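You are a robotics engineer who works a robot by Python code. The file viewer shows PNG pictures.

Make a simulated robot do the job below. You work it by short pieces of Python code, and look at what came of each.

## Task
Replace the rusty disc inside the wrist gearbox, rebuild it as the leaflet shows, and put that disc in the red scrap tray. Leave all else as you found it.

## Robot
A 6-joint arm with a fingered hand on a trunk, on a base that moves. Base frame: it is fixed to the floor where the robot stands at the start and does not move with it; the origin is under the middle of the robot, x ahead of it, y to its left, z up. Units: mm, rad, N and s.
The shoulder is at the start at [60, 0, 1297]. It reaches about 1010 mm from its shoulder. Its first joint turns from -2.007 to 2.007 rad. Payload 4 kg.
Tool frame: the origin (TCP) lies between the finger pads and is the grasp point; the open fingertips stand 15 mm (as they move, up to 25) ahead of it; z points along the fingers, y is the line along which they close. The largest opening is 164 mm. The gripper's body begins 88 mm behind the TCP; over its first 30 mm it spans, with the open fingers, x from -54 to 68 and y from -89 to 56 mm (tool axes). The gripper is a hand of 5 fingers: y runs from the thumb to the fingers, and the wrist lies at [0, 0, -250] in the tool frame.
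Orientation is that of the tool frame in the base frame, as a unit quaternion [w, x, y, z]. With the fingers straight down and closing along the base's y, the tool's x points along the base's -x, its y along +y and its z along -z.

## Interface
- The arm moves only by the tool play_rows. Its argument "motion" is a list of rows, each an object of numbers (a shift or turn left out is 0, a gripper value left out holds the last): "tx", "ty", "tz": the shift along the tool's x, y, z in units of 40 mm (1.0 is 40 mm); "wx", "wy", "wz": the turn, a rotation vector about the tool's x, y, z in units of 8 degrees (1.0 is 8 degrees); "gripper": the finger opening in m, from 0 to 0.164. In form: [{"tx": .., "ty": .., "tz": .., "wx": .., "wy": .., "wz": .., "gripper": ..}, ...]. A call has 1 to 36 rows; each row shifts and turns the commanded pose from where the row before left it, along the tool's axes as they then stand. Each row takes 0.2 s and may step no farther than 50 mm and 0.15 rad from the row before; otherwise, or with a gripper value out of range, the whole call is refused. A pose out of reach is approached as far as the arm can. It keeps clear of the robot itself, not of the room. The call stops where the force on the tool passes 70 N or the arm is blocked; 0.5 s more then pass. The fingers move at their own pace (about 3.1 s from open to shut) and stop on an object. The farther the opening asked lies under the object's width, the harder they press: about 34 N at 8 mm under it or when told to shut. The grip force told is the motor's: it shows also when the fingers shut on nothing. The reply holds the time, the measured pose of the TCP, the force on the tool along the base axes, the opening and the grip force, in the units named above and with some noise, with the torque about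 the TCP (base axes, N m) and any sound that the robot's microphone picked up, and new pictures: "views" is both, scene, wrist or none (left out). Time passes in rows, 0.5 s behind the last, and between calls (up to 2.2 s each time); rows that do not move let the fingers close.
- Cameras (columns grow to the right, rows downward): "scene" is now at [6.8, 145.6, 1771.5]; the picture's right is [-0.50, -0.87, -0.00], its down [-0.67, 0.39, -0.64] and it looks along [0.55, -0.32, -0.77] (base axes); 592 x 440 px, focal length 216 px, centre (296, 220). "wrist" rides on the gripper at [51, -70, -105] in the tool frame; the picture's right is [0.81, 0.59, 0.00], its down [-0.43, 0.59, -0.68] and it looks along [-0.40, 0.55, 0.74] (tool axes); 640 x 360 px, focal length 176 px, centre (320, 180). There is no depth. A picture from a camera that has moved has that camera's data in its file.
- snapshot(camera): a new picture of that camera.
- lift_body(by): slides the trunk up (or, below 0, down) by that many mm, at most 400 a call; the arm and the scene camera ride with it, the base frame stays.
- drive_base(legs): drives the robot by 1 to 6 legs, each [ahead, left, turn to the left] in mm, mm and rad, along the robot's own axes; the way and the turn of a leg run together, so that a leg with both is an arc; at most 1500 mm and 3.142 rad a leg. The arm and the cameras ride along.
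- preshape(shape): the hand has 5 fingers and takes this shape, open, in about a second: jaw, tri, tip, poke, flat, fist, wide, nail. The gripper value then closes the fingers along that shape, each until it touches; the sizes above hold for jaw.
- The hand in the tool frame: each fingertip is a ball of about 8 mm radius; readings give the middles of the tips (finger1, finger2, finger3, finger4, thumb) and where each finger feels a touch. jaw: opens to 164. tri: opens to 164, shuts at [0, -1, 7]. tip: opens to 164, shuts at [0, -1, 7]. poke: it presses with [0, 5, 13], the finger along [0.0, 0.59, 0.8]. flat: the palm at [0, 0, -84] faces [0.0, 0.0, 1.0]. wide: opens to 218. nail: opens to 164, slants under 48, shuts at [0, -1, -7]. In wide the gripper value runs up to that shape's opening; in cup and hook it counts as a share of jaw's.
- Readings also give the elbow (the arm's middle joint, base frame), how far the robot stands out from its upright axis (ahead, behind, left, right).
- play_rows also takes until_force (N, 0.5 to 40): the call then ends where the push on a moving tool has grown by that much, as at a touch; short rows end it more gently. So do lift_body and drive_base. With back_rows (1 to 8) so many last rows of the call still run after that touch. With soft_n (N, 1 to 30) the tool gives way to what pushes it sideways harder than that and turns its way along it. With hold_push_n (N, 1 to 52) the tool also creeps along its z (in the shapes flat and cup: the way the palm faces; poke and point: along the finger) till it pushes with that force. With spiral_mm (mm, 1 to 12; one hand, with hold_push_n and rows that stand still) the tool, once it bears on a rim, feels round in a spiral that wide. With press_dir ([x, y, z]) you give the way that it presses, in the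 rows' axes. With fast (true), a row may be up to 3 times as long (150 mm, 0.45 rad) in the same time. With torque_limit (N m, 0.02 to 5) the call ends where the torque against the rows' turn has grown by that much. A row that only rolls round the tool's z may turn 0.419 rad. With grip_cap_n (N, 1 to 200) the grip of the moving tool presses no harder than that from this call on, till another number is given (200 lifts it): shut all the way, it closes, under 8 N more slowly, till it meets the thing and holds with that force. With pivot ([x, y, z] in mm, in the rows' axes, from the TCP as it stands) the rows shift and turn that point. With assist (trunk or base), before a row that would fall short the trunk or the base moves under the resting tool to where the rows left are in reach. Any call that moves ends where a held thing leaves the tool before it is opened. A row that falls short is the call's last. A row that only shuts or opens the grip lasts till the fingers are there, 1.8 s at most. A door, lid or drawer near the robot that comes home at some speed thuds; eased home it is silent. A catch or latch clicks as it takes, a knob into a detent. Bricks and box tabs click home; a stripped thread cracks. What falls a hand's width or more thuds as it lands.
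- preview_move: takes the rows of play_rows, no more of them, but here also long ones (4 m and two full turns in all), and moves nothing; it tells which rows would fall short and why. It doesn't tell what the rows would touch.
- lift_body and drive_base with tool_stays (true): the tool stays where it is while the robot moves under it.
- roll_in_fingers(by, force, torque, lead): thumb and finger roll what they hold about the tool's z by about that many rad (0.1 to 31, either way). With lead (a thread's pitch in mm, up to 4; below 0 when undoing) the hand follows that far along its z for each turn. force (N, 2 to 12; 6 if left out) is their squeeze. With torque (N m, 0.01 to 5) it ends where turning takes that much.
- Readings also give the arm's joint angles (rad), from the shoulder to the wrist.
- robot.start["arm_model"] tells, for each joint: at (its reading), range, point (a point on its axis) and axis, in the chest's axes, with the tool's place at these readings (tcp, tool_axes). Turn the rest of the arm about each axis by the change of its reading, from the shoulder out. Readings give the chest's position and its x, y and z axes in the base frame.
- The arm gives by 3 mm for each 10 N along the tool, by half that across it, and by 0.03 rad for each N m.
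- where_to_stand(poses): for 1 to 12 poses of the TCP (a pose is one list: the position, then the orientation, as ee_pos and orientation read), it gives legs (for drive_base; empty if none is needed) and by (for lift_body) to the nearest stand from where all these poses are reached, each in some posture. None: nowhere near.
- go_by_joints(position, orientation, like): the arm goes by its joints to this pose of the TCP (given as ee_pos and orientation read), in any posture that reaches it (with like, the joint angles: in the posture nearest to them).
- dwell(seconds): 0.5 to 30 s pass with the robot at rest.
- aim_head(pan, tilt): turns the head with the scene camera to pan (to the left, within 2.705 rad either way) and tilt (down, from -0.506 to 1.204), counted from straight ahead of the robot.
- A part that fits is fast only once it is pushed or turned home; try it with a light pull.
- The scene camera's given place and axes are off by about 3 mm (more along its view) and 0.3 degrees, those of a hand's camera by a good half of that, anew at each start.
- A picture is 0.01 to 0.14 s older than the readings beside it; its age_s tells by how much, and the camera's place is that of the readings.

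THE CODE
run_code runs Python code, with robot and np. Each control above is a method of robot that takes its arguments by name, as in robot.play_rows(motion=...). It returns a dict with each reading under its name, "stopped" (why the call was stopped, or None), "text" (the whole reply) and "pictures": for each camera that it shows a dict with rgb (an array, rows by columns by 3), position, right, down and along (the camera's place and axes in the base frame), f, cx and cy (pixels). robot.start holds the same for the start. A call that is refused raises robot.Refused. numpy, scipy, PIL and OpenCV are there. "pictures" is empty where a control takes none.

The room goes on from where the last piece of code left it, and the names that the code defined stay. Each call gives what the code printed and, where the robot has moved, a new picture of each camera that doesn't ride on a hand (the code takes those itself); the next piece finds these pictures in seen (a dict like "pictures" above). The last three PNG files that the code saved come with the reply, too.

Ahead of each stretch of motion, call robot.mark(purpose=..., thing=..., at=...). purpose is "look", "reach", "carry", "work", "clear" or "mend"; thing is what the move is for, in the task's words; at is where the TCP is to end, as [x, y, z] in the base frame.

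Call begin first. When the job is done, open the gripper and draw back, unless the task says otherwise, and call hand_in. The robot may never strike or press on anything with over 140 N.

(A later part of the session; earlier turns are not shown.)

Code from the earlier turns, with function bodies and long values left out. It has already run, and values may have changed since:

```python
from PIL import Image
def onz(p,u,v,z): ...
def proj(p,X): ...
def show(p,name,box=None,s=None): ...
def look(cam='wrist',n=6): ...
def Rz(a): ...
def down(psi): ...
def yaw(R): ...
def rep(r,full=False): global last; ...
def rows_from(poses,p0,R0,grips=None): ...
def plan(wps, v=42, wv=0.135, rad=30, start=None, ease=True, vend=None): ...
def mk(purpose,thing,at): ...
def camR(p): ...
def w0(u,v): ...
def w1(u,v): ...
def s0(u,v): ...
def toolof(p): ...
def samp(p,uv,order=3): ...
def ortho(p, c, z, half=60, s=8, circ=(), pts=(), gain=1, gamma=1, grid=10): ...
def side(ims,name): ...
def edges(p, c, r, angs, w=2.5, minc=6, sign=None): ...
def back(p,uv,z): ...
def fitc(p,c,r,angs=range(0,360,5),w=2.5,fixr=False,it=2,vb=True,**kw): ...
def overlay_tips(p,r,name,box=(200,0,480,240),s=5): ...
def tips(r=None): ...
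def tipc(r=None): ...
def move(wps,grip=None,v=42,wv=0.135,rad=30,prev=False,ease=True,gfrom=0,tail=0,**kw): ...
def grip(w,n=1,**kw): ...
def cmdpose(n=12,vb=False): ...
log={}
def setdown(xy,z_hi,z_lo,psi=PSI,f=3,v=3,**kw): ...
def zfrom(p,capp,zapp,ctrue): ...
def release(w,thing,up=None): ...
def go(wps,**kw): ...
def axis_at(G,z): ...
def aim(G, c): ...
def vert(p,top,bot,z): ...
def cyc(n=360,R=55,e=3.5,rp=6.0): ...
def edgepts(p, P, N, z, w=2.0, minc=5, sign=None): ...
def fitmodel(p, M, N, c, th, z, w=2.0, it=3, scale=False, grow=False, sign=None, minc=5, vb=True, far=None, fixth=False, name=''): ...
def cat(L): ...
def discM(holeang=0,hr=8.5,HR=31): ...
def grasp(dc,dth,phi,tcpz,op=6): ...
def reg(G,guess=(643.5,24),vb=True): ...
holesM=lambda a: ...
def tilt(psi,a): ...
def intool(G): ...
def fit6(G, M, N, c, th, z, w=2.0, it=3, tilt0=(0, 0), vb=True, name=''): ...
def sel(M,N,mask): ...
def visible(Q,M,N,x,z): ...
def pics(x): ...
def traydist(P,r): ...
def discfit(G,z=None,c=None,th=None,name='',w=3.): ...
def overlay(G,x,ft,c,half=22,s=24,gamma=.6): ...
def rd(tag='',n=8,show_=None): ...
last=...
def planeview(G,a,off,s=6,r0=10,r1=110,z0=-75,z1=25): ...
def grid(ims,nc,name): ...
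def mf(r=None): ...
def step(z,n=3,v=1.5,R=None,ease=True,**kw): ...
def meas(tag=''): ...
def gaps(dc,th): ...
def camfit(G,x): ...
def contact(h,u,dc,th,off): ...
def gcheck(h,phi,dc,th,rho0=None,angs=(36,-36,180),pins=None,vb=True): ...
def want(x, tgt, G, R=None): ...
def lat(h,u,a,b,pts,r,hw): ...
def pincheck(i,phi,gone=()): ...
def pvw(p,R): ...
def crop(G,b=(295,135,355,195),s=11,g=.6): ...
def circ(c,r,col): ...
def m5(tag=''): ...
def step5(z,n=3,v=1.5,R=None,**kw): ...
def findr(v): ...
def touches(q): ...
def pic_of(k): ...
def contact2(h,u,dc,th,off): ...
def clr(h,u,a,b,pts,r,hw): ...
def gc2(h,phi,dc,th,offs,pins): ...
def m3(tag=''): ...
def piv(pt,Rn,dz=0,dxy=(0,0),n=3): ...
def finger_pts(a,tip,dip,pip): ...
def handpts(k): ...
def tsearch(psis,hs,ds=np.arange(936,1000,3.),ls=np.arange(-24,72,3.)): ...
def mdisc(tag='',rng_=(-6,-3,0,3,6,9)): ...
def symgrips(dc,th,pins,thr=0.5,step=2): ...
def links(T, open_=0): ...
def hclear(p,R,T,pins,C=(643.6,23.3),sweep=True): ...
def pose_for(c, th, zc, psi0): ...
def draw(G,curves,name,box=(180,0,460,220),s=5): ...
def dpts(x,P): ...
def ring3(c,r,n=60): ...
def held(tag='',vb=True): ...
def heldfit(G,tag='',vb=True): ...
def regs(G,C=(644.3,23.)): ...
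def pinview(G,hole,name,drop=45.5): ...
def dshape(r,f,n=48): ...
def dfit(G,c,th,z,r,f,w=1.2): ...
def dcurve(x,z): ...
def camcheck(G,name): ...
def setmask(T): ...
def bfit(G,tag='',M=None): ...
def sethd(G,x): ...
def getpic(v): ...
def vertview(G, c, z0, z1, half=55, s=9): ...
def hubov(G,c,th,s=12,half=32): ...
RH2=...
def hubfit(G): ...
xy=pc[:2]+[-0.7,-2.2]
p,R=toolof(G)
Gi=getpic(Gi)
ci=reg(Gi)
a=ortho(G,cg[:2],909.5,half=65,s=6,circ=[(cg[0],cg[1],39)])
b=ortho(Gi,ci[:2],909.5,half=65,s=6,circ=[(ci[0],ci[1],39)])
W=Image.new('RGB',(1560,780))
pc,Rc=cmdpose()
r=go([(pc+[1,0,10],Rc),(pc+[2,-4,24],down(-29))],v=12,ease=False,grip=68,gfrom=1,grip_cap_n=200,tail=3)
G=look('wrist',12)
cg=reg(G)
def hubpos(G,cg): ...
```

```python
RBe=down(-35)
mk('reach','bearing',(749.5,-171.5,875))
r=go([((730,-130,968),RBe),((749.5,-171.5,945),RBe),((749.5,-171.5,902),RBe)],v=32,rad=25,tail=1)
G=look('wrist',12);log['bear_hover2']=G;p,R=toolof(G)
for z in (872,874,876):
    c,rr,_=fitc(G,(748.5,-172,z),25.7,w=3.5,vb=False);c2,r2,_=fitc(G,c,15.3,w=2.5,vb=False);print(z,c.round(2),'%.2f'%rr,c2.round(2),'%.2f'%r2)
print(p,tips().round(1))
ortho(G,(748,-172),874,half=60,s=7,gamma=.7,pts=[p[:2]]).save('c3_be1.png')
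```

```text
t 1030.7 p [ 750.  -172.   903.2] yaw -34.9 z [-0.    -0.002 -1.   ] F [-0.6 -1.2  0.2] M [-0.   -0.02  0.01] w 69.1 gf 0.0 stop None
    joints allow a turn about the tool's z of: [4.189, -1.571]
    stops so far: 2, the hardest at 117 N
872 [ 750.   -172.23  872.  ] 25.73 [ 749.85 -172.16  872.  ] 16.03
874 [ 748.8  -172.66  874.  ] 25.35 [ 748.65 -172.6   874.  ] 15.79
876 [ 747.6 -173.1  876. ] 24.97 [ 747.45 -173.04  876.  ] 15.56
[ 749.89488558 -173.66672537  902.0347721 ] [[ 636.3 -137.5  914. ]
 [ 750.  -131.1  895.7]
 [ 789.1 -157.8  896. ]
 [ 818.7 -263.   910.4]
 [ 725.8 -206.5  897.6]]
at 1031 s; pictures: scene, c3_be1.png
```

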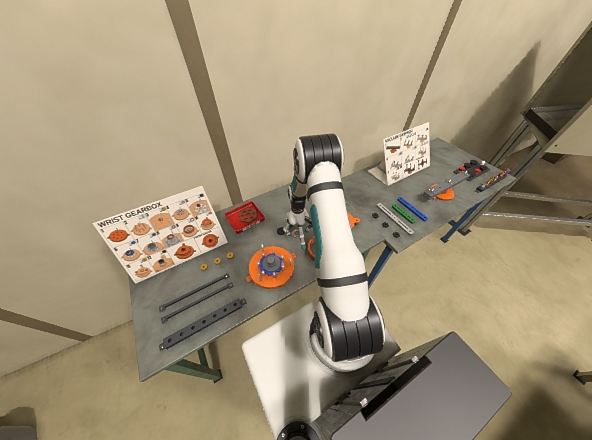

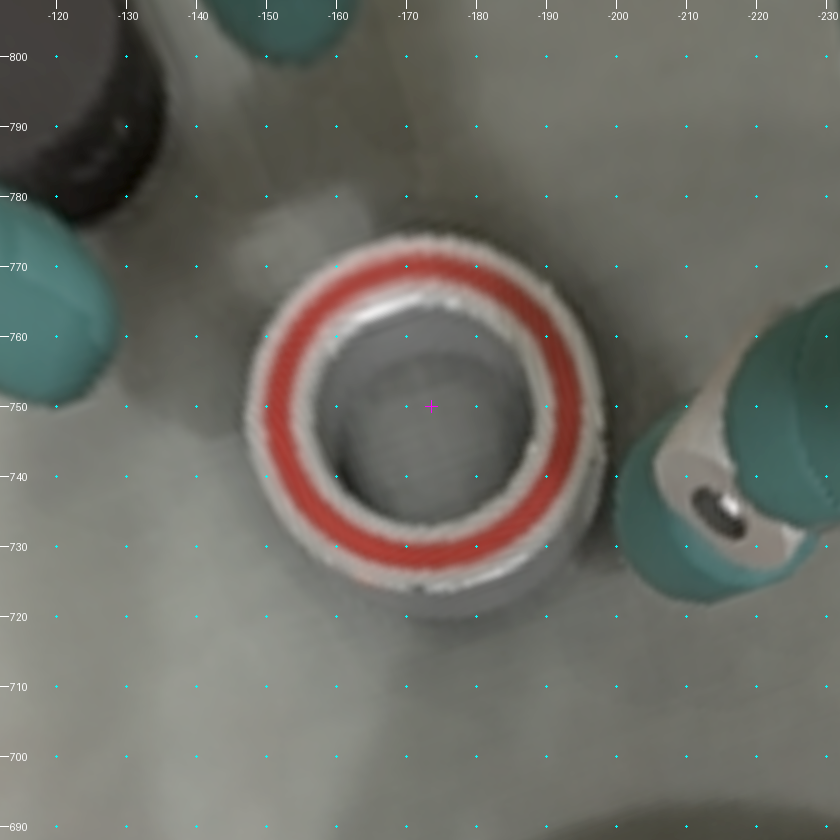

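```python
xy=aim(G,(749.6,-172.4))
r=move([((*xy,880),RBe)],v=10)
r=move([((*xy,868),RBe)],v=2,ease=False,until_force=3);print(touches(r))
r=grip(30,3,grip_cap_n=14);print(r['fingertips'],touches(r))
if not r['stopped'] and 42<r['grip_width']<56:
    mk('carry','bearing',(642,24.3,930))
    r=move([((*xy,886),RBe)],v=5,ease=False);print(r['fingertips'],touches(r))
    if not r['stopped'] and r['finger_force']>6 and r['grip_width']>42:
        r=move([((*xy,955),RBe),((660,0,975),down(-30)),((641.5,24.3,968),down(-30)),((641.5,24.3,960),down(-30))],v=28,rad=22,tail=1)
        print(r['fingertips'],touches(r))
G=look('wrist',12);log['bear_over']=G
show(G,'c3_be2.png',box=(220,50,420,230),s=6)
```

```text
off [-0.29  1.27] aim [ 749.38 -170.35] camz-cmdz -0.2
t 1031.8 p [ 750.  -171.6  880.8] yaw -34.9 z [-0.002 -0.002 -1.   ] F [0.8 0.7 0.4] M [-0.01  0.03  0.01] w 69.1 gf 0.1 stop None
    joints allow a turn about the tool's z of: [4.189, -1.571]
    stops so far: 2, the hardest at 117 N
t 1033.2 p [ 749.2 -171.1  875.8] yaw -34.9 z [ 0.  0. -1.] F [-1.1  0.3  0.3] M [-0.01 -0.03  0.03] w 69.2 gf 0.0 stop stopped in row 4: the force on the tool changed by as much as was asked; the commanded pose now lies on the row's line, as far along as the tool got
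    touch: [-, -, [-24.7, 33.4, 15.9], -, -]
    joints allow a turn about the tool's z of: [4.189, -1.571]
    stops so far: 2, the hardest at 117 N
    stopped in row 4: the force on the tool changed by as much as was asked; the commanded pose now lies on the row's line, as far along as the tool got
[None, None, [-24.7, 33.4, 15.9], None, None]
t 1035.8 p [ 749.2 -170.5  875.4] yaw -34.9 z [ 0.  0. -1.] F [-0.2 -0.6 -0.3] M [ 0.06 -0.01  0.  ] w 48.2 gf 14.1 stop None
    mean force: [0.11, -0.14, 0.6]
    touch: [-, [15.9, 19.9, 6.3], [-15.1, 21.0, 6.8], -, [0.4, -25.7, 5.8]]
    joints allow a turn about the tool's z of: [4.189, -1.745]
    stops so far: 2, the hardest at 117 N
  tips centre [ 748.42 -169.76] dia 45.6 z [869.4 870.1 868.4]
[[89.6, -28.7, 4.9], [18.5, 25.6, 6.0], [-17.4, 24.9, 5.3], [-93.1, -31.0, 2.6], [0.0, -30.6, 7.0]] [None, [15.9, 19.9, 6.3], [-15.1, 21.0, 6.8], None, [0.4, -25.7, 5.8]]
t 1036.9 p [ 750.4 -171.1  886.7] yaw -34.9 z [-0.    -0.002 -1.   ] F [-0.1  0.3 -0.9] M [0.   0.02 0.01] w 48.2 gf 14.2 stop None
    touch: [-, [15.8, 20.3, 6.5], [-14.9, 20.9, 6.0], -, [0.7, -25.9, 6.7]]
    joints allow a turn about the tool's z of: [4.189, -1.745]
    stops so far: 2, the hardest at 117 N
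[[88.2, -28.7, 4.9], [18.5, 25.6, 6.0], [-17.4, 24.9, 5.3], [-92.8, -29.5, 3.1], [0.0, -30.6, 7.0]] [None, [15.8, 20.3, 6.5], [-14.9, 20.9, 6.0], None, [0.7, -25.9, 6.7]]
t 1040.7 p [641.3  24.2 959.7] yaw -30.1 z [ 0.  0. -1.] F [ 0.1 -0.5 -1. ] M [-0.04  0.    0.01] w 48.2 gf 13.9 stop None
    touch: [-, [16.0, 19.5, 6.3], [-15.0, 20.5, 6.4], -, [0.4, -25.7, 6.7]]
    joints allow a turn about the tool's z of: [4.014, -1.92]
    stops so far: 2, the hardest at 117 N
[[88.2, -28.7, 4.9], [18.5, 25.6, 6.0], [-17.4, 24.9, 5.3], [-91.1, -29.5, 3.9], [0.0, -30.6, 7.0]] [None, [16.0, 19.5, 6.3], [-15.0, 20.5, 6.4], None, [0.4, -25.7, 6.7]]
at 1041 s; pictures: scene, c3_be2.png
```

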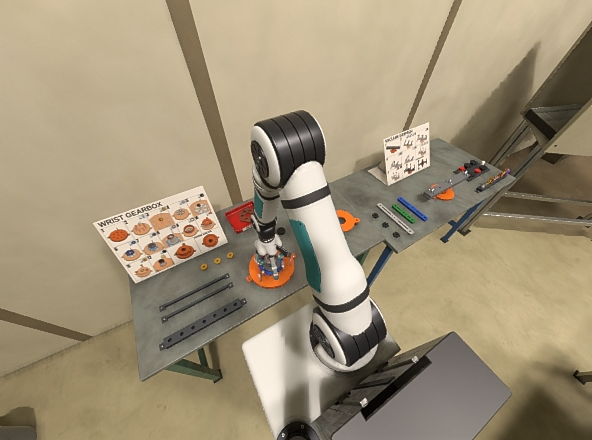

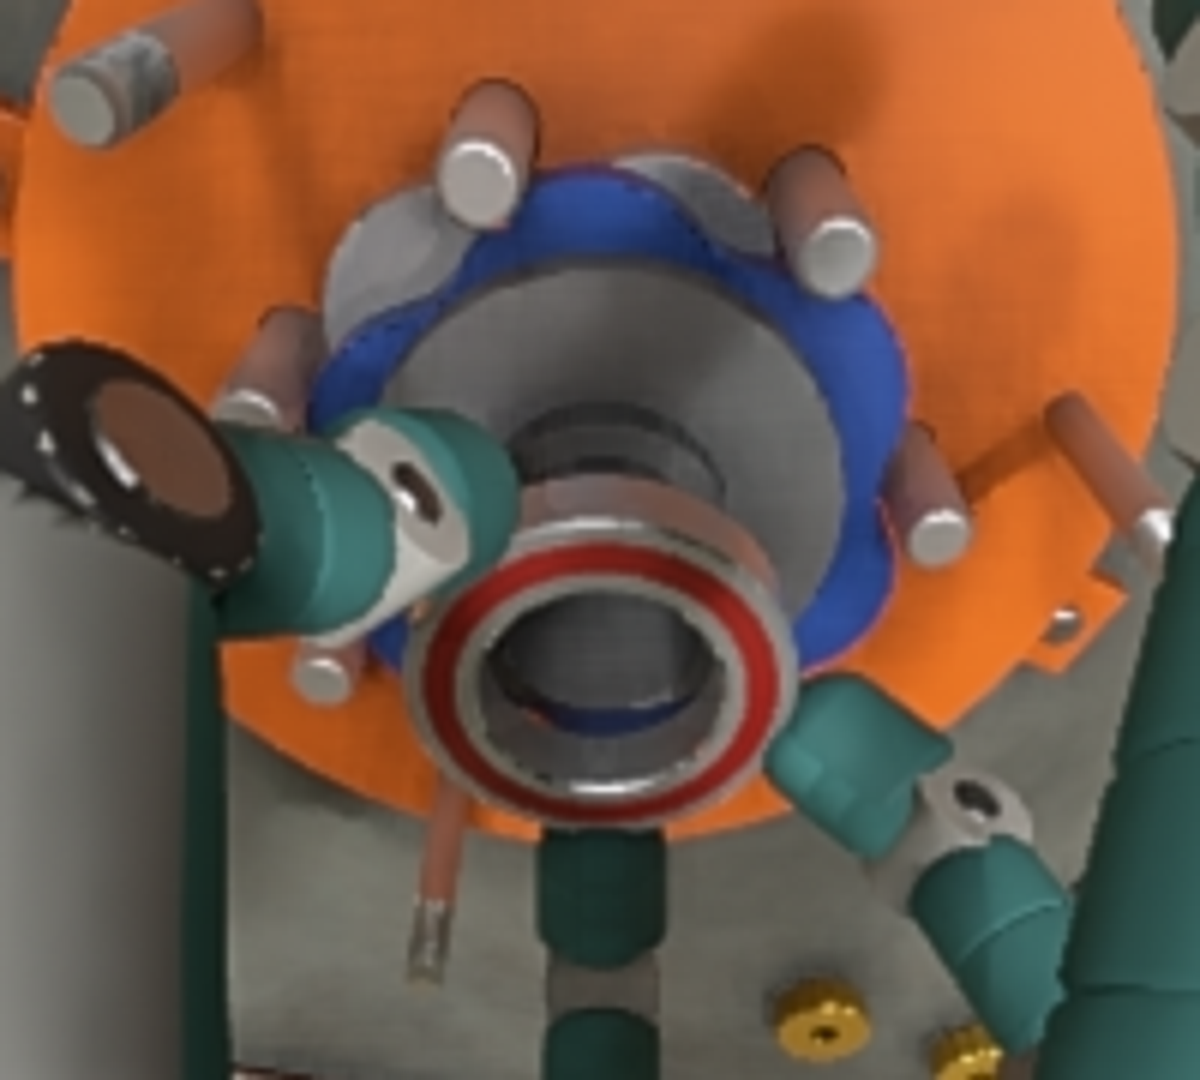

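```python
Gt=log['bear_hover2']
c,ro,_=fitc(Gt,(749.6,-172.4,872.5),23,w=1.2);c,ri,_=fitc(Gt,c,19.5,w=1.2)
def bearfit(G):
    p,R=toolof(G);a=np.linspace(0,2*np.pi,72,endpoint=False);e=np.exp(1j*a)
    best=None
    for dz in (2,3,4):
        c,r1,_=fitc(G,(p[0],p[1],p[2]-dz),ro,w=1.8,vb=False);c2,r2,_=fitc(G,c,ri,w=1.2,vb=False);print(dz,c.round(2),'%.2f'%r1,c2.round(2),'%.2f'%r2,'rel',(c[:2]-p[:2]).round(2))
    return p
p=bearfit(G);cg=reg(G)
for z in (906.5,907.5):
    c,rr,_=fitc(G,(cg[0]-2.7,cg[1]+.3,z),39.7,angs=range(110,290,3),w=2.5,vb=False,fixr=False);print('flange',z,c.round(2),(c[:2]-cg[:2]).round(2),'%.2f'%rr)
print(p)
```

```text
circle [ 750.07 -172.19  872.5 ] r 22.93 n 72 med res 0.08 inl 72
circle [ 750.12 -172.1   872.5 ] r 19.07 n 72 med res 0.06 inl 72
2 [639.13  23.05 957.31] 22.89 [639.25  23.12 957.31] 19.00 rel [-1.39 -0.66]
3 [639.86  23.37 956.31] 23.10 [639.96  23.44 956.31] 19.17 rel [-0.66 -0.34]
4 [640.57  23.69 955.31] 23.31 [640.68  23.76 955.31] 19.34 rel [ 0.05 -0.01]
pins c [643.6   23.94] th 0.11 s 1.0000 g -0.06 n 91 inl 62 med 0.29 z 913.5 
flange 906.5 [642.01  24.54 906.5 ] [-1.59  0.6 ] 40.33
flange 907.5 [641.48  24.32 907.5 ] [-2.12  0.37] 40.05
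[640.51860705  23.7077448  959.30803984]
at 1041 s; pictures: none, as the robot has not moved
```

```python
pc,Rc=cmdpose(vb=True);xy=pc[:2]+[1.5,0.9];RB4=down(-30)
r=move([((*xy,957),RB4),((*xy,940),RB4)],v=2.5,ease=False,until_force=3,rad=1)
print(r['fingertips'],touches(r))
if not r['stopped']:
    r=move([((*(xy+[2.6,-.3]),934),RB4),((*(xy+[2.6,-.3]),924),RB4)],v=2,ease=False,until_force=6,rad=1)
    print(r['fingertips'],touches(r))
G=look('wrist',12);p=bearfit(G);cg=reg(G);print(p);cmdpose(vb=True)
show(G,'c3_be3.png',box=(220,50,420,230),s=6)
```

```text
cmd [641.4   24.26 960.16] yaw -30.0 [-5.e-04  1.e-04 -1.e+00] meas-cmd [-0.1 -0.  -0.5]
t 1042.3 p [641.3  24.4 951.9] yaw -30.1 z [ 0.  0. -1.] F [-0.7 -2.2 -2. ] M [-0.09 -0.02 -0.03] w 47.9 gf 14.0 stop stopped in row 5: the force on the tool changed by as much as was asked; the commanded pose now lies on the row's line, as far along as the tool got
    touch: [-, [15.8, 20.5, 5.7], [-14.5, 21.4, 5.6], -, [0.0, -25.6, 6.1]]
    joints allow a turn about the tool's z of: [4.014, -1.92]
    stops so far: 2, the hardest at 117 N
    stopped in row 5: the force on the tool changed by as much as was asked; the commanded pose now lies on the row's line, as far along as the tool got
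[[88.2, -28.7, 4.9], [18.5, 25.6, 6.0], [-17.4, 24.9, 5.3], [-89.9, -29.2, 5.5], [0.0, -30.6, 7.0]] [None, [15.8, 20.5, 5.7], [-14.5, 21.4, 5.6], None, [0.0, -25.6, 6.1]]
2 [640.03  24.68 949.7 ] 22.95 [640.05  24.72 949.7 ] 19.01 rel [-1.67 -0.92]
3 [640.75  25.   948.7 ] 23.17 [640.76  25.04 948.7 ] 19.19 rel [-0.95 -0.6 ]
4 [641.47  25.32 947.7 ] 23.38 [641.48  25.36 947.7 ] 19.36 rel [-0.23 -0.28]
pins c [643.95  24.73] th 0.08 s 1.0000 g 0.06 n 99 inl 63 med 0.35 z 913.5 
[641.70233235  25.59790861 951.69795017]
  cmd [642.86  25.   952.77] yaw -30.1 [-7.0e-04 -1.5e-03 -1.0e+00] meas-cmd [-1.5 -0.6 -0.9]
at 1042 s; pictures: scene, c3_be3.png
```

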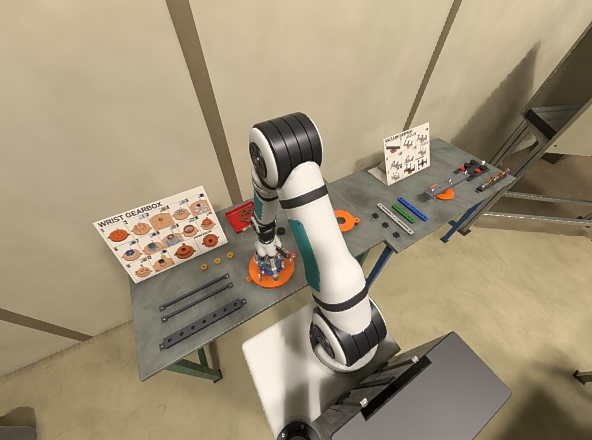

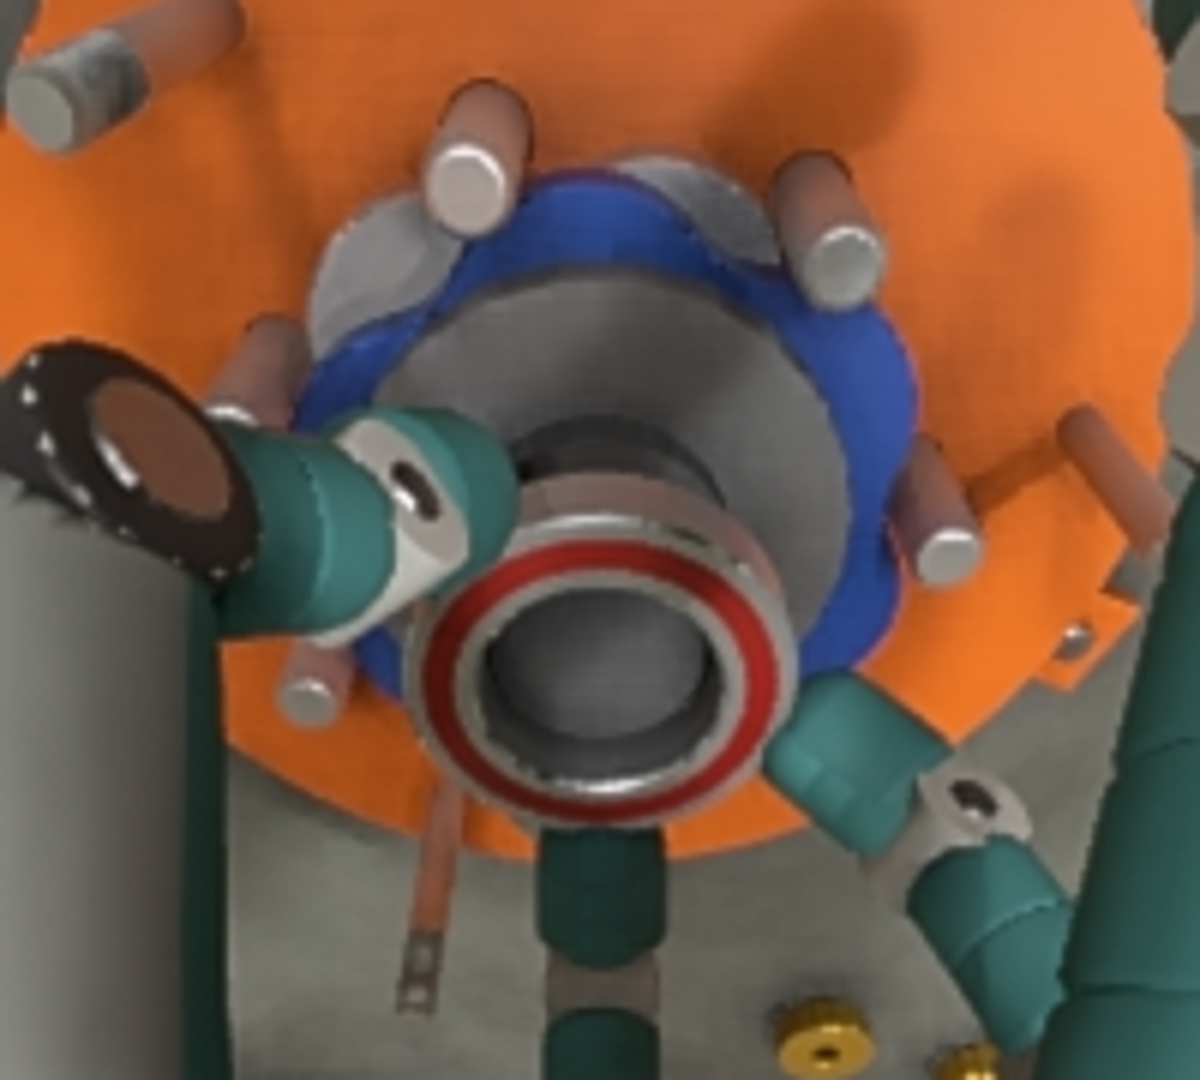

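```python
pc,Rc=cmdpose();xy=pc[:2]+[0,-0.7]
r=move([((*xy,950),RB4),((*xy,941),RB4),((*(xy+[2.7,0]),934),RB4),((*(xy+[2.7,0]),922),RB4)],v=2.5,ease=False,until_force=7,rad=1)
print(r['fingertips'],touches(r))
G=look('wrist',12);p=bearfit(G);cg=reg(G);print(p);cmdpose(vb=True)
for z in (906.5,907.5):
    c,rr,_=fitc(G,(cg[0]-1,cg[1]+.3,z),39.7,angs=range(110,290,3),w=2.5,vb=False,fixr=False);print('flange',z,c.round(2),(c[:2]-cg[:2]).round(2),'%.2f'%rr)
show(G,'c3_be4.png',box=(220,50,420,230),s=6)
```

```text
t 1045.0 p [647.   25.  932.8] yaw -30.1 z [ 0.  0. -1.] F [-1.8 -0.7  1.5] M [-0.02 -0.01  0.02] w 47.5 gf 13.6 stop stopped in row 11: the force on the tool changed by as much as was asked; the commanded pose now lies on the row's line, as far along as the tool got
    touch: [-, [16.0, 20.1, 5.9], [-14.1, 19.9, 6.4], -, [0.3, -25.8, 6.1]]
    joints allow a turn about the tool's z of: [4.014, -1.92]
    stops so far: 2, the hardest at 117 N
    stopped in row 11: the force on the tool changed by as much as was asked; the commanded pose now lies on the row's line, as far along as the tool got
[[88.2, -28.7, 4.9], [19.1, 25.3, 6.0], [-17.1, 24.8, 7.1], [-89.4, -28.9, 4.8], [0.0, -30.6, 7.0]] [None, [16.0, 20.1, 5.9], [-14.1, 19.9, 6.4], None, [0.3, -25.8, 6.1]]
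2 [642.14  23.79 929.57] 23.00 [642.18  23.8  929.57] 19.12 rel [-1.97 -0.57]
3 [642.86  24.12 928.57] 23.22 [642.9   24.12 928.57] 19.30 rel [-1.24 -0.24]
4 [643.57  24.45 927.57] 23.43 [643.61  24.44 927.57] 19.47 rel [-0.53  0.08]
pins c [642.68  23.32] th 0.35 s 1.0000 g -0.19 n 91 inl 63 med 0.28 z 913.5 
[644.10169835  24.36364413 931.57018672]
  cmd [645.47  24.65 932.76] yaw -30.1 [ 2.e-04 -5.e-04 -1.e+00] meas-cmd [1.5 0.3 0. ]
flange 906.5 [644.26  24.45 906.5 ] [1.58 1.13] 40.70
flange 907.5 [643.65  24.19 907.5 ] [0.97 0.86] 40.39
at 1045 s; pictures: scene, c3_be4.png
```

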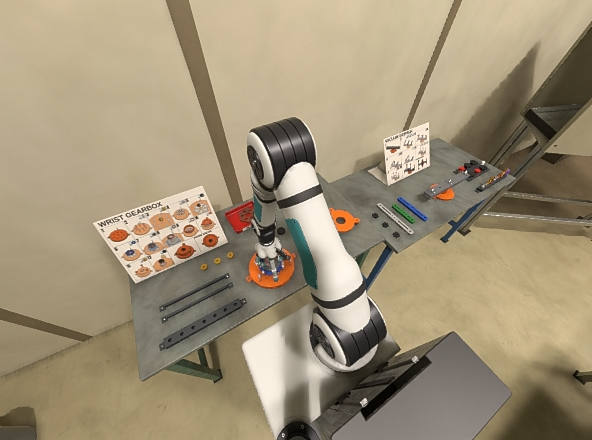

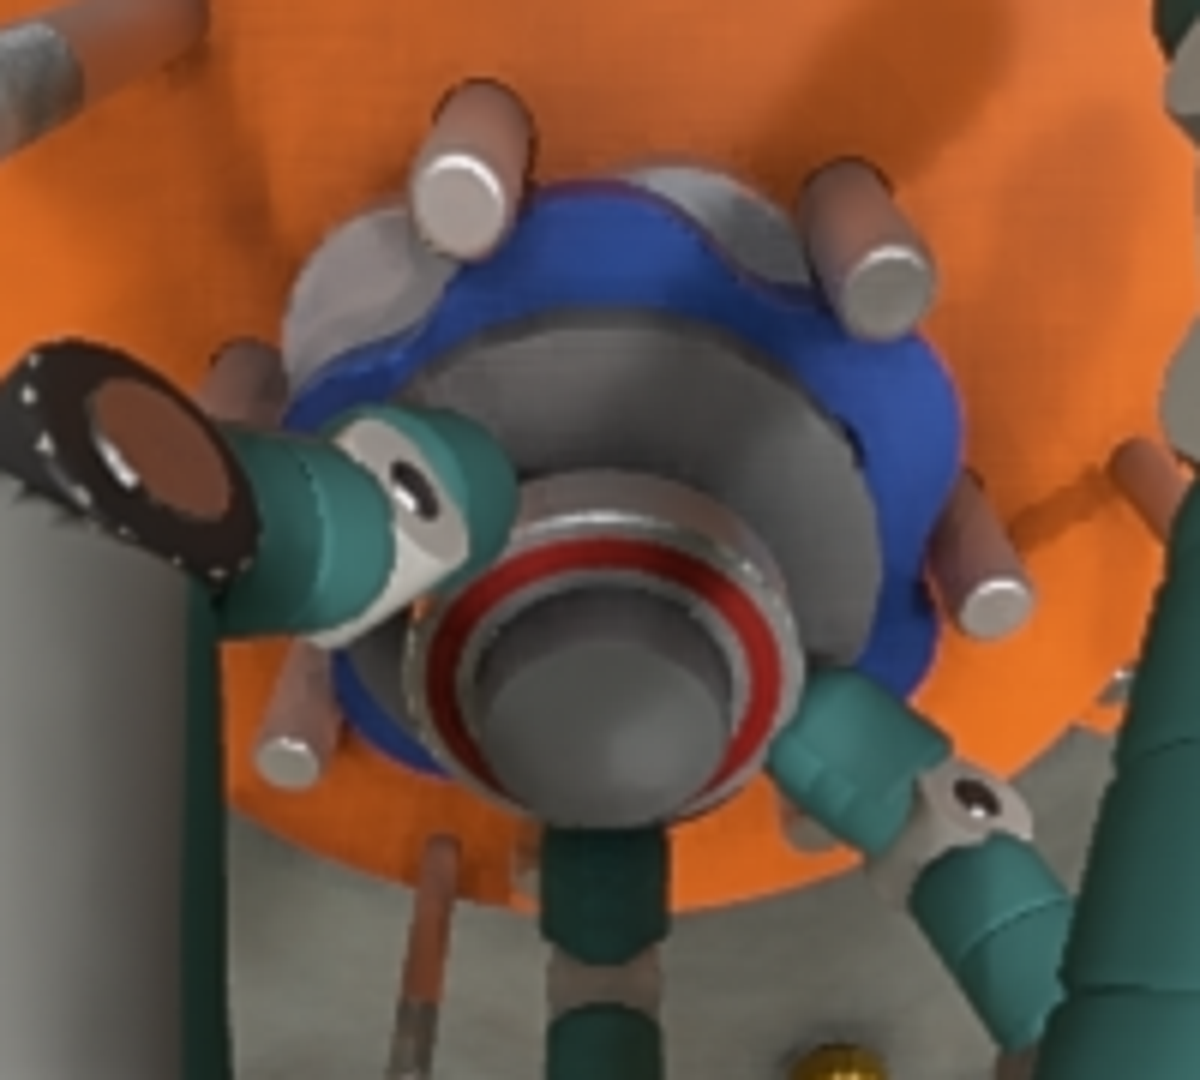

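```python
pc,Rc=cmdpose()
mk('clear','bearing',pc+[0,0,35])
r=grip(64,1,grip_cap_n=200)
r=go([(pc+[0,0,15],Rc),(pc+[-1,-3,36],Rc)],v=20,rad=8,ease=False)
G=look('wrist',12);log['bear_in']=G;cg=reg(G)
Gi=getpic(log['inside2']);ci=reg(Gi)
for nm,Gx,c_ in(('now',G,cg),('orig',Gi,ci)):
    for z in (927,929,931):
        c,r1,_=fitc(Gx,(c_[0],c_[1],z),ro,angs=range(100,280,4),w=1.8,vb=False);print(nm,z,(c[:2]-c_[:2]).round(2),'%.2f'%r1)
a=ortho(G,cg[:2],929,half=45,s=8,circ=[(cg[0],cg[1],ro)]);b=ortho(Gi,ci[:2],929,half=45,s=8,circ=[(ci[0],ci[1],ro)])
W=Image.new('RGB',(1440,720));W.paste(a,(0,0));W.paste(b,(720,0));W.save('c3_be5.png')
RR_=down(-90)
mk('reach','housing ring',(605.7,-228,899))
r=go([((615,-170,966),down(-78)),((605.7,-228,955),RR_),((605.7,-228,930),RR_)],v=32,rad=20,tail=2,grip=154)
print(r['fingertips'])
G=look('wrist',12);log['ring_hover2']=G;p,R=toolof(G);print(p)
ortho(G,(605.7,-228),900,half=100,s=5,pts=[p[:2]]).save('c3_ri1.png')
```

```text
t 1046.8 p [647.1  24.8 932.4] yaw -30.1 z [ 0.  0. -1.] F [ 0.2 -0.   0. ] M [-0.06  0.01  0.  ] w 64.1 gf 0.2 stop None
    mean force: [-0.74, 0.35, 0.91]
    joints allow a turn about the tool's z of: [4.014, -1.92]
    stops so far: 2, the hardest at 117 N
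  tips centre [645.64  25.28] dia 63.5 z [925.3 925.7 925.1]
t 1047.6 p [646.3  22.1 968.8] yaw -30.1 z [ 0.  0. -1.] F [-0.3  0.4 -0.3] M [0.01 0.03 0.  ] w 64.1 gf 0.2 stop None
    joints allow a turn about the tool's z of: [4.014, -1.92]
    stops so far: 2, the hardest at 117 N
pins c [643.2   23.99] th 0.16 s 1.0000 g -0.10 n 99 inl 72 med 0.21 z 913.5 
pins c [643.49  23.3 ] th -0.04 s 1.0000 g -0.09 n 92 inl 74 med 0.18 z 913.5 
now 927 [0.9  1.28] 23.56
now 929 [-0.17  0.74] 23.24
now 931 [-1.24  0.21] 22.92
orig 927 [ 1.27 -1.06] 23.52
orig 929 [ 0.24 -0.32] 23.18
orig 931 [-0.79  0.42] 22.85
t 1050.7 p [ 603.9 -228.7  929.7] yaw -90.1 z [ 0.004  0.002 -1.   ] F [0.9 0.1 0.3] M [-0.02  0.01 -0.04] w 152.7 gf 0.1 stop None
    mean force: [-0.11, 0.01, 0.14]
    joints allow a turn about the tool's z of: [3.491, -2.443]
    stops so far: 2, the hardest at 117 N
[[112.4, -37.1, -11.7], [49.8, 68.2, 6.6], [-50.4, 68.4, 6.2], [-112.7, -36.7, -11.1], [0.3, -85.0, 6.6]]
[ 603.82560621 -230.37841712  928.89358722]
at 1051 s; pictures: scene, c3_be5.png, c3_ri1.png
```

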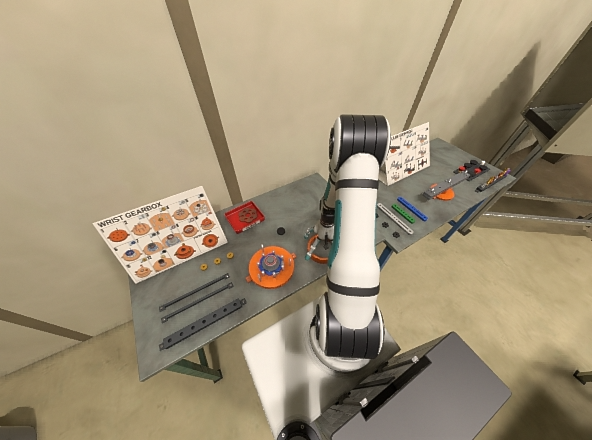

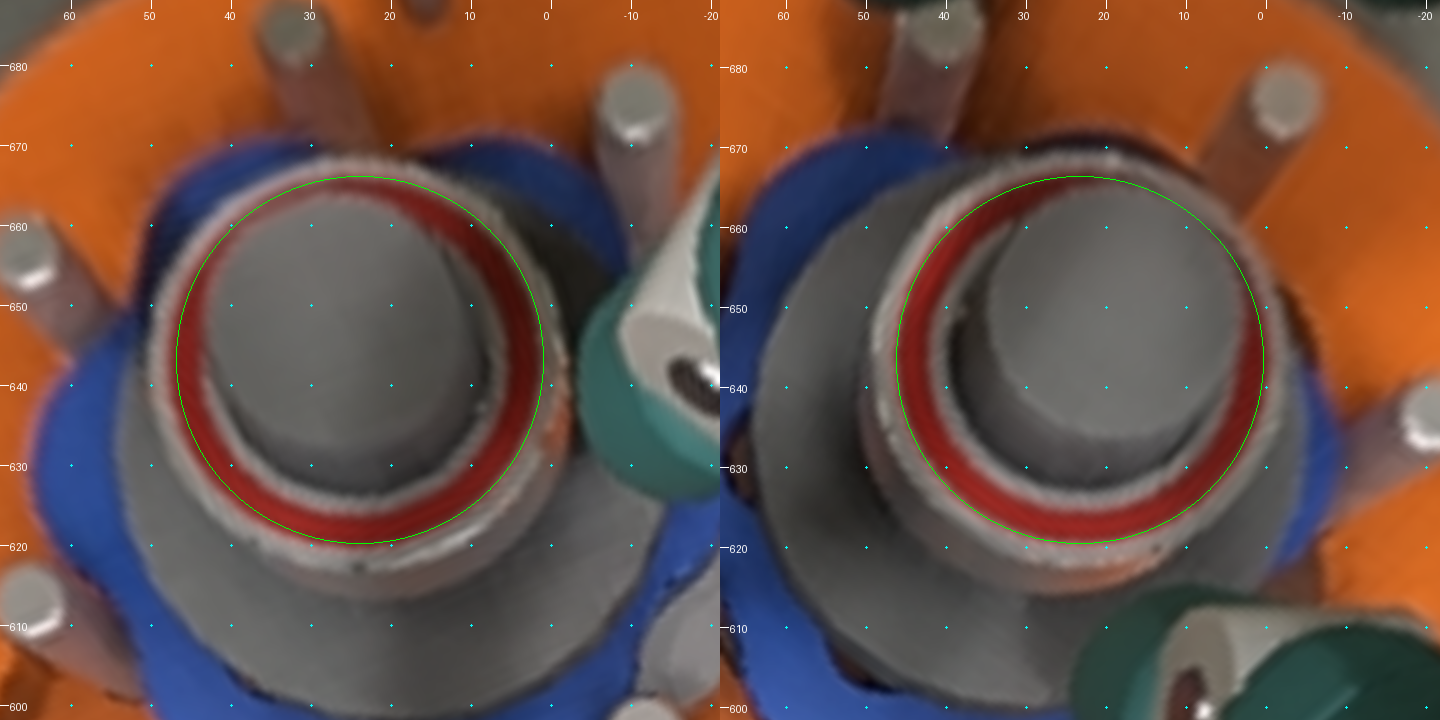

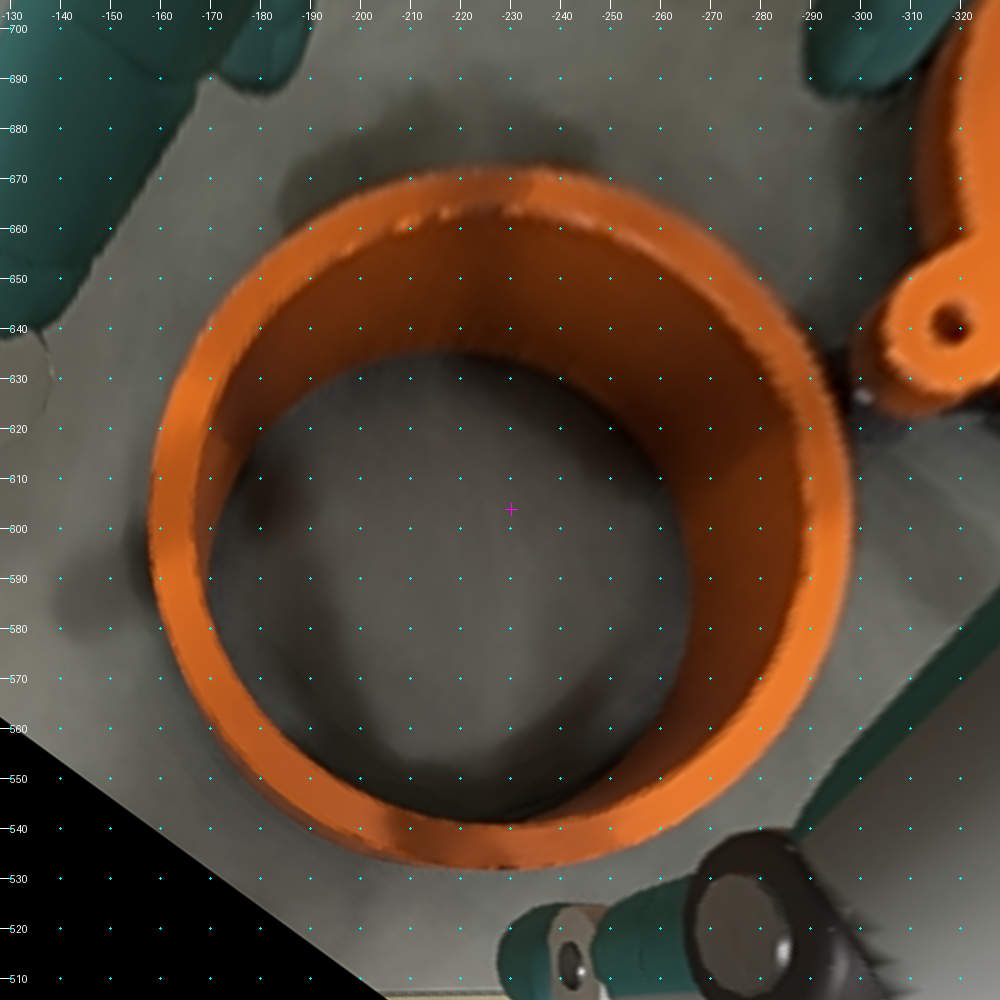

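```python
cb,rb,_=fitc(G,(605,-229,860),62,angs=list(range(-100,40,3)),w=4)
for z in (896,898,900,902):
    c0=onz(G,*proj(G,[602.3,-228.3,900]),z);c,ri_,_=fitc(G,c0,61,w=2.5,vb=False);c2,ro_,_=fitc(G,c0,70.3,angs=list(range(-150,90,3)),w=2.5,vb=False);print(z,c.round(2),'%.2f'%ri_,c2.round(2),'%.2f'%ro_)
Gi=getpic(log['inside1']);print(toolof(Gi)[0]);show(Gi,'c3_ri0.png',box=(180,20,460,260),s=4)
```

```text
circle [ 602.78 -228.72  860.  ] r 63.44 n 47 med res 0.22 inl 43
896 [ 603.78 -229.3   896.  ] 62.90 [ 603.97 -229.48  896.  ] 72.45
898 [ 602.77 -228.59  898.  ] 62.00 [ 602.95 -228.76  898.  ] 71.42
900 [ 601.76 -227.87  900.  ] 61.09 [ 601.94 -228.04  900.  ] 70.37
902 [ 600.74 -227.16  902.  ] 60.19 [ 600.92 -227.33  902.  ] 69.33
[643.74521794  22.78353431 921.41837626]
at 1051 s; pictures: c3_ri0.png
```

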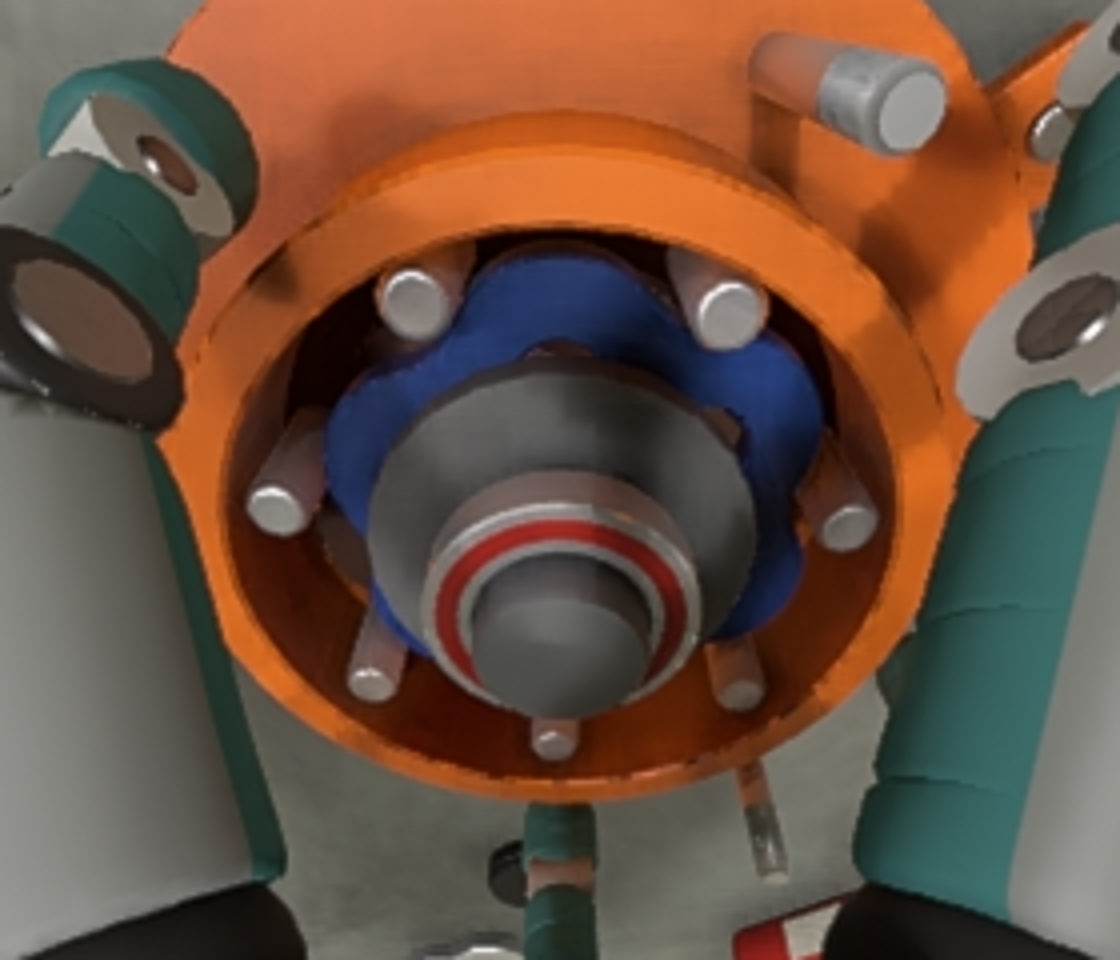

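```python
xy=aim(G,(603.7,-229.3))
r=move([((*xy,893.5),RR_)],v=12)
r=grip(115,3,grip_cap_n=22);print(r['fingertips'],touches(r))
if not r['stopped'] and 128<r['grip_width']<146:
    mk('carry','housing ring',(644.3,24.4,915))
    r=move([((*xy,930),RR_),((606,-205,990),RR_),((640,0,992),RR_),((644.3,24.4,985),RR_),((644.3,24.4,955),RR_)],v=28,rad=22,tail=1)
    print(r['fingertips'],touches(r))
G=look('wrist',12);log['ring_over']=G;p,R=toolof(G);print(p)
show(G,'c3_ri2.png',box=(180,20,460,260),s=4)
```

```text
off [-0.13  1.08] aim [ 605.39 -226.95] camz-cmdz -0.7
t 1052.2 p [ 605.1 -227.3  894.6] yaw -90.1 z [ 0.004  0.002 -1.   ] F [-0.  -0.4 -0.4] M [-0.    0.03  0.  ] w 152.7 gf 0.0 stop None
    joints allow a turn about the tool's z of: [3.491, -2.443]
    stops so far: 2, the hardest at 117 N
t 1053.9 p [ 605.  -227.4  894.6] yaw -90.2 z [ 0.003  0.005 -1.   ] F [-1.7 -0.1  0.2] M [-0.01 -0.02 -0.04] w 135.2 gf 22.0 stop None
    mean force: [-0.05, -0.12, 0.2]
    touch: [-, [41.2, 56.1, 7.1], [-42.0, 56.9, 5.0], -, [-0.6, -74.7, 4.4]]
    joints allow a turn about the tool's z of: [3.491, -2.443]
    stops so far: 2, the hardest at 117 N
  tips centre [ 603.67 -228.51] dia 136.6 z [888.2 888.7 887.8]
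[[98.3, -32.7, 1.4], [44.0, 60.2, 6.8], [-44.8, 61.3, 5.9], [-97.7, -31.6, 0.0], [0.1, -77.6, 6.5]] [None, [41.2, 56.1, 7.1], [-42.0, 56.9, 5.0], None, [-0.6, -74.7, 4.4]]
t 1058.3 p [645.3  22.7 953.2] yaw -90.1 z [ 0.001 -0.003 -1.   ] F [ 0.  -0.9 -3.3] M [ 0.03  0.   -0.03] w 137.5 gf 22.5 stop None
    touch: [-, [40.5, 56.0, 7.5], [-41.5, 56.2, 6.0], -, [-0.9, -74.3, 4.5]]
    joints allow a turn about the tool's z of: [2.967, -2.967]
    stops so far: 2, the hardest at 117 N
[[89.0, -28.4, 5.3], [44.0, 60.2, 6.8], [-44.8, 61.3, 5.9], [-88.8, -29.3, 4.7], [0.1, -77.6, 6.5]] [None, [40.5, 56.0, 7.5], [-41.5, 56.2, 6.0], None, [-0.9, -74.3, 4.5]]
[644.31308099  21.76450057 953.51331821]
at 1058 s; pictures: scene, c3_ri2.png
```

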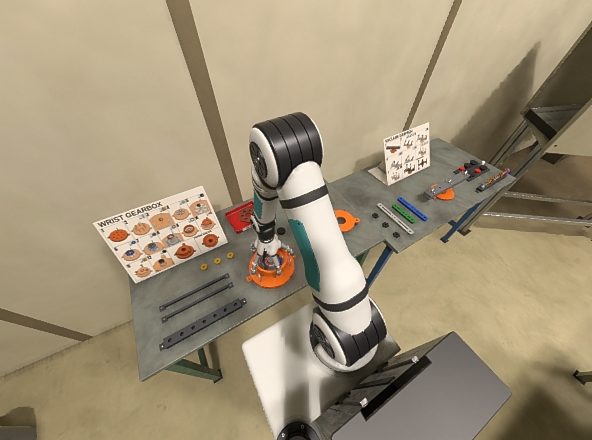

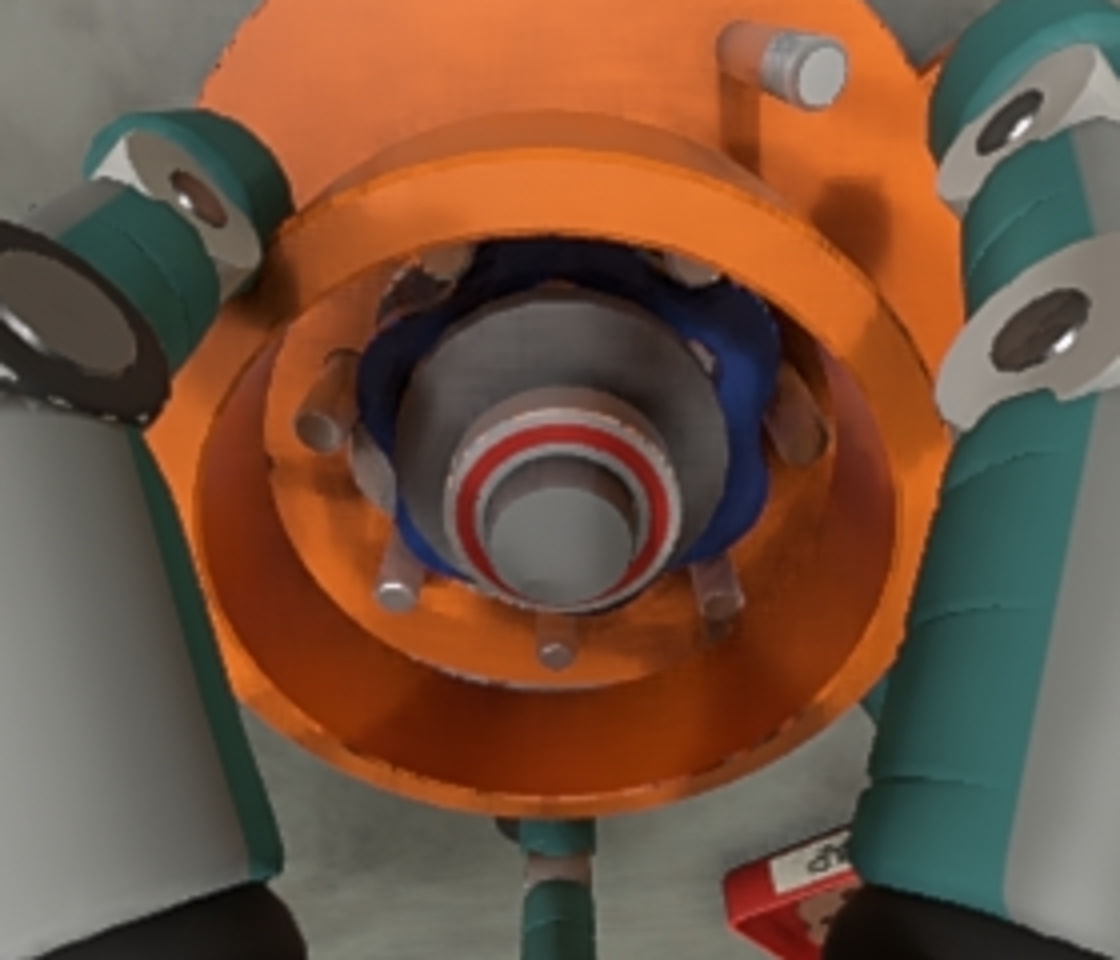

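```python
def ringfit(G):
    p,R=toolof(G)
    for dz in (0,1,2,3):
        c,ri_,_=fitc(G,(p[0],p[1],p[2]+dz),63.3,w=3,vb=False);print('top',dz,c.round(2),'%.2f'%ri_)
    cb,rb,_=fitc(G,(p[0],p[1],p[2]-34),63.3,angs=list(range(-130,50,3)),w=3,vb=False);print('bottom',cb.round(2),'%.2f'%rb)
    c,r1,_=fitc(G,(643.6,23.8,929.5),23.15,angs=range(60,240,4),w=2,vb=False);print('bearing',c.round(2),'%.2f'%r1)
ringfit(G);cg=reg(G)
Gi=getpic(log['inside1']);ci=reg(Gi)
for z in (916,917.5,919):
    c,ri_,_=fitc(Gi,(*ci[:2],z),63.3,w=3,vb=False);print('orig ring',z,(c[:2]-ci[:2]).round(2),'%.2f'%ri_)
```

```text
top 0 [643.88  19.21 953.51] 64.56
top 1 [643.08  19.71 954.51] 64.02
top 2 [642.43  20.21 955.51] 63.42
top 3 [641.79  20.73 956.51] 62.80
bottom [641.99  20.48 919.51] 63.20
bearing [643.42  22.82 929.5 ] 23.16
pins c [643.87  22.72] th 0.17 s 1.0000 g 0.03 n 92 inl 57 med 0.27 z 913.5 
pins c [643.68  23.2 ] th 0.10 s 1.0000 g 0.25 n 98 inl 85 med 0.15 z 913.5 
orig ring 916 [ 1.59 -1.51] 64.36
orig ring 917.5 [ 0.63 -0.79] 63.50
orig ring 919 [-0.34 -0.09] 62.63
at 1058 s; pictures: none, as the robot has not moved
```

```python
pc,Rc=cmdpose(vb=True);xy=pc[:2]+[1.2,1.9]
r=move([((*xy,951),RR_),((*xy,910),RR_)],v=3.5,ease=False,until_force=5,rad=1)
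print(r['fingertips'],touches(r));cmdpose(vb=True)
G=look('wrist',12);p,R=toolof(G);print(p);ringfit(G);cg=reg(G)
show(G,'c3_ri3.png',box=(180,20,460,260),s=4)
```

```text
cmd [644.52  24.57 954.88] yaw -90.1 [ 1.8e-03 -2.0e-04 -1.0e+00] meas-cmd [ 0.8 -1.9 -1.7]
t 1061.4 p [645.8  27.3 917.1] yaw -90.1 z [ 0.004 -0.001 -1.   ] F [ 0.5 -0.5 -2.9] M [ 0.03 -0.07 -0.05] w 137.5 gf 21.7 stop stopped in row 13: the force on the tool changed by as much as was asked; the commanded pose now lies on the row's line, as far along as the tool got
    touch: [-, [40.4, 56.5, 7.0], [-42.9, 56.5, 6.2], -, [-1.3, -74.4, 5.2]]
    joints allow a turn about the tool's z of: [2.967, -2.967]
    stops so far: 2, the hardest at 117 N
    stopped in row 13: the force on the tool changed by as much as was asked; the commanded pose now lies on the row's line, as far along as the tool got
[[89.0, -28.4, 5.3], [43.3, 60.8, 7.4], [-45.5, 60.7, 6.4], [-88.8, -29.3, 4.7], [0.1, -77.6, 6.5]] [None, [40.4, 56.5, 7.0], [-42.9, 56.5, 6.2], None, [-1.3, -74.4, 5.2]]
  cmd [645.38  26.16 916.71] yaw -90.0 [ 3.0e-04 -1.4e-03 -1.0e+00] meas-cmd [0.4 1.1 0.4]
[645.43041444  25.2873999  915.7714251 ]
top 0 [645.39  22.41 915.77] 64.56
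top 1 [644.73  22.91 916.77] 63.95
top 2 [644.07  23.42 917.77] 63.34
top 3 [643.4   23.94 918.77] 62.73
bottom [644.4   26.4  881.77] 64.59
bearing [644.08  23.84 929.5 ] 23.29
pins c [644.21  23.86] th 0.32 s 1.0000 g 0.43 n 98 inl 80 med 0.25 z 913.5
at 1061 s; pictures: scene, c3_ri3.png
```

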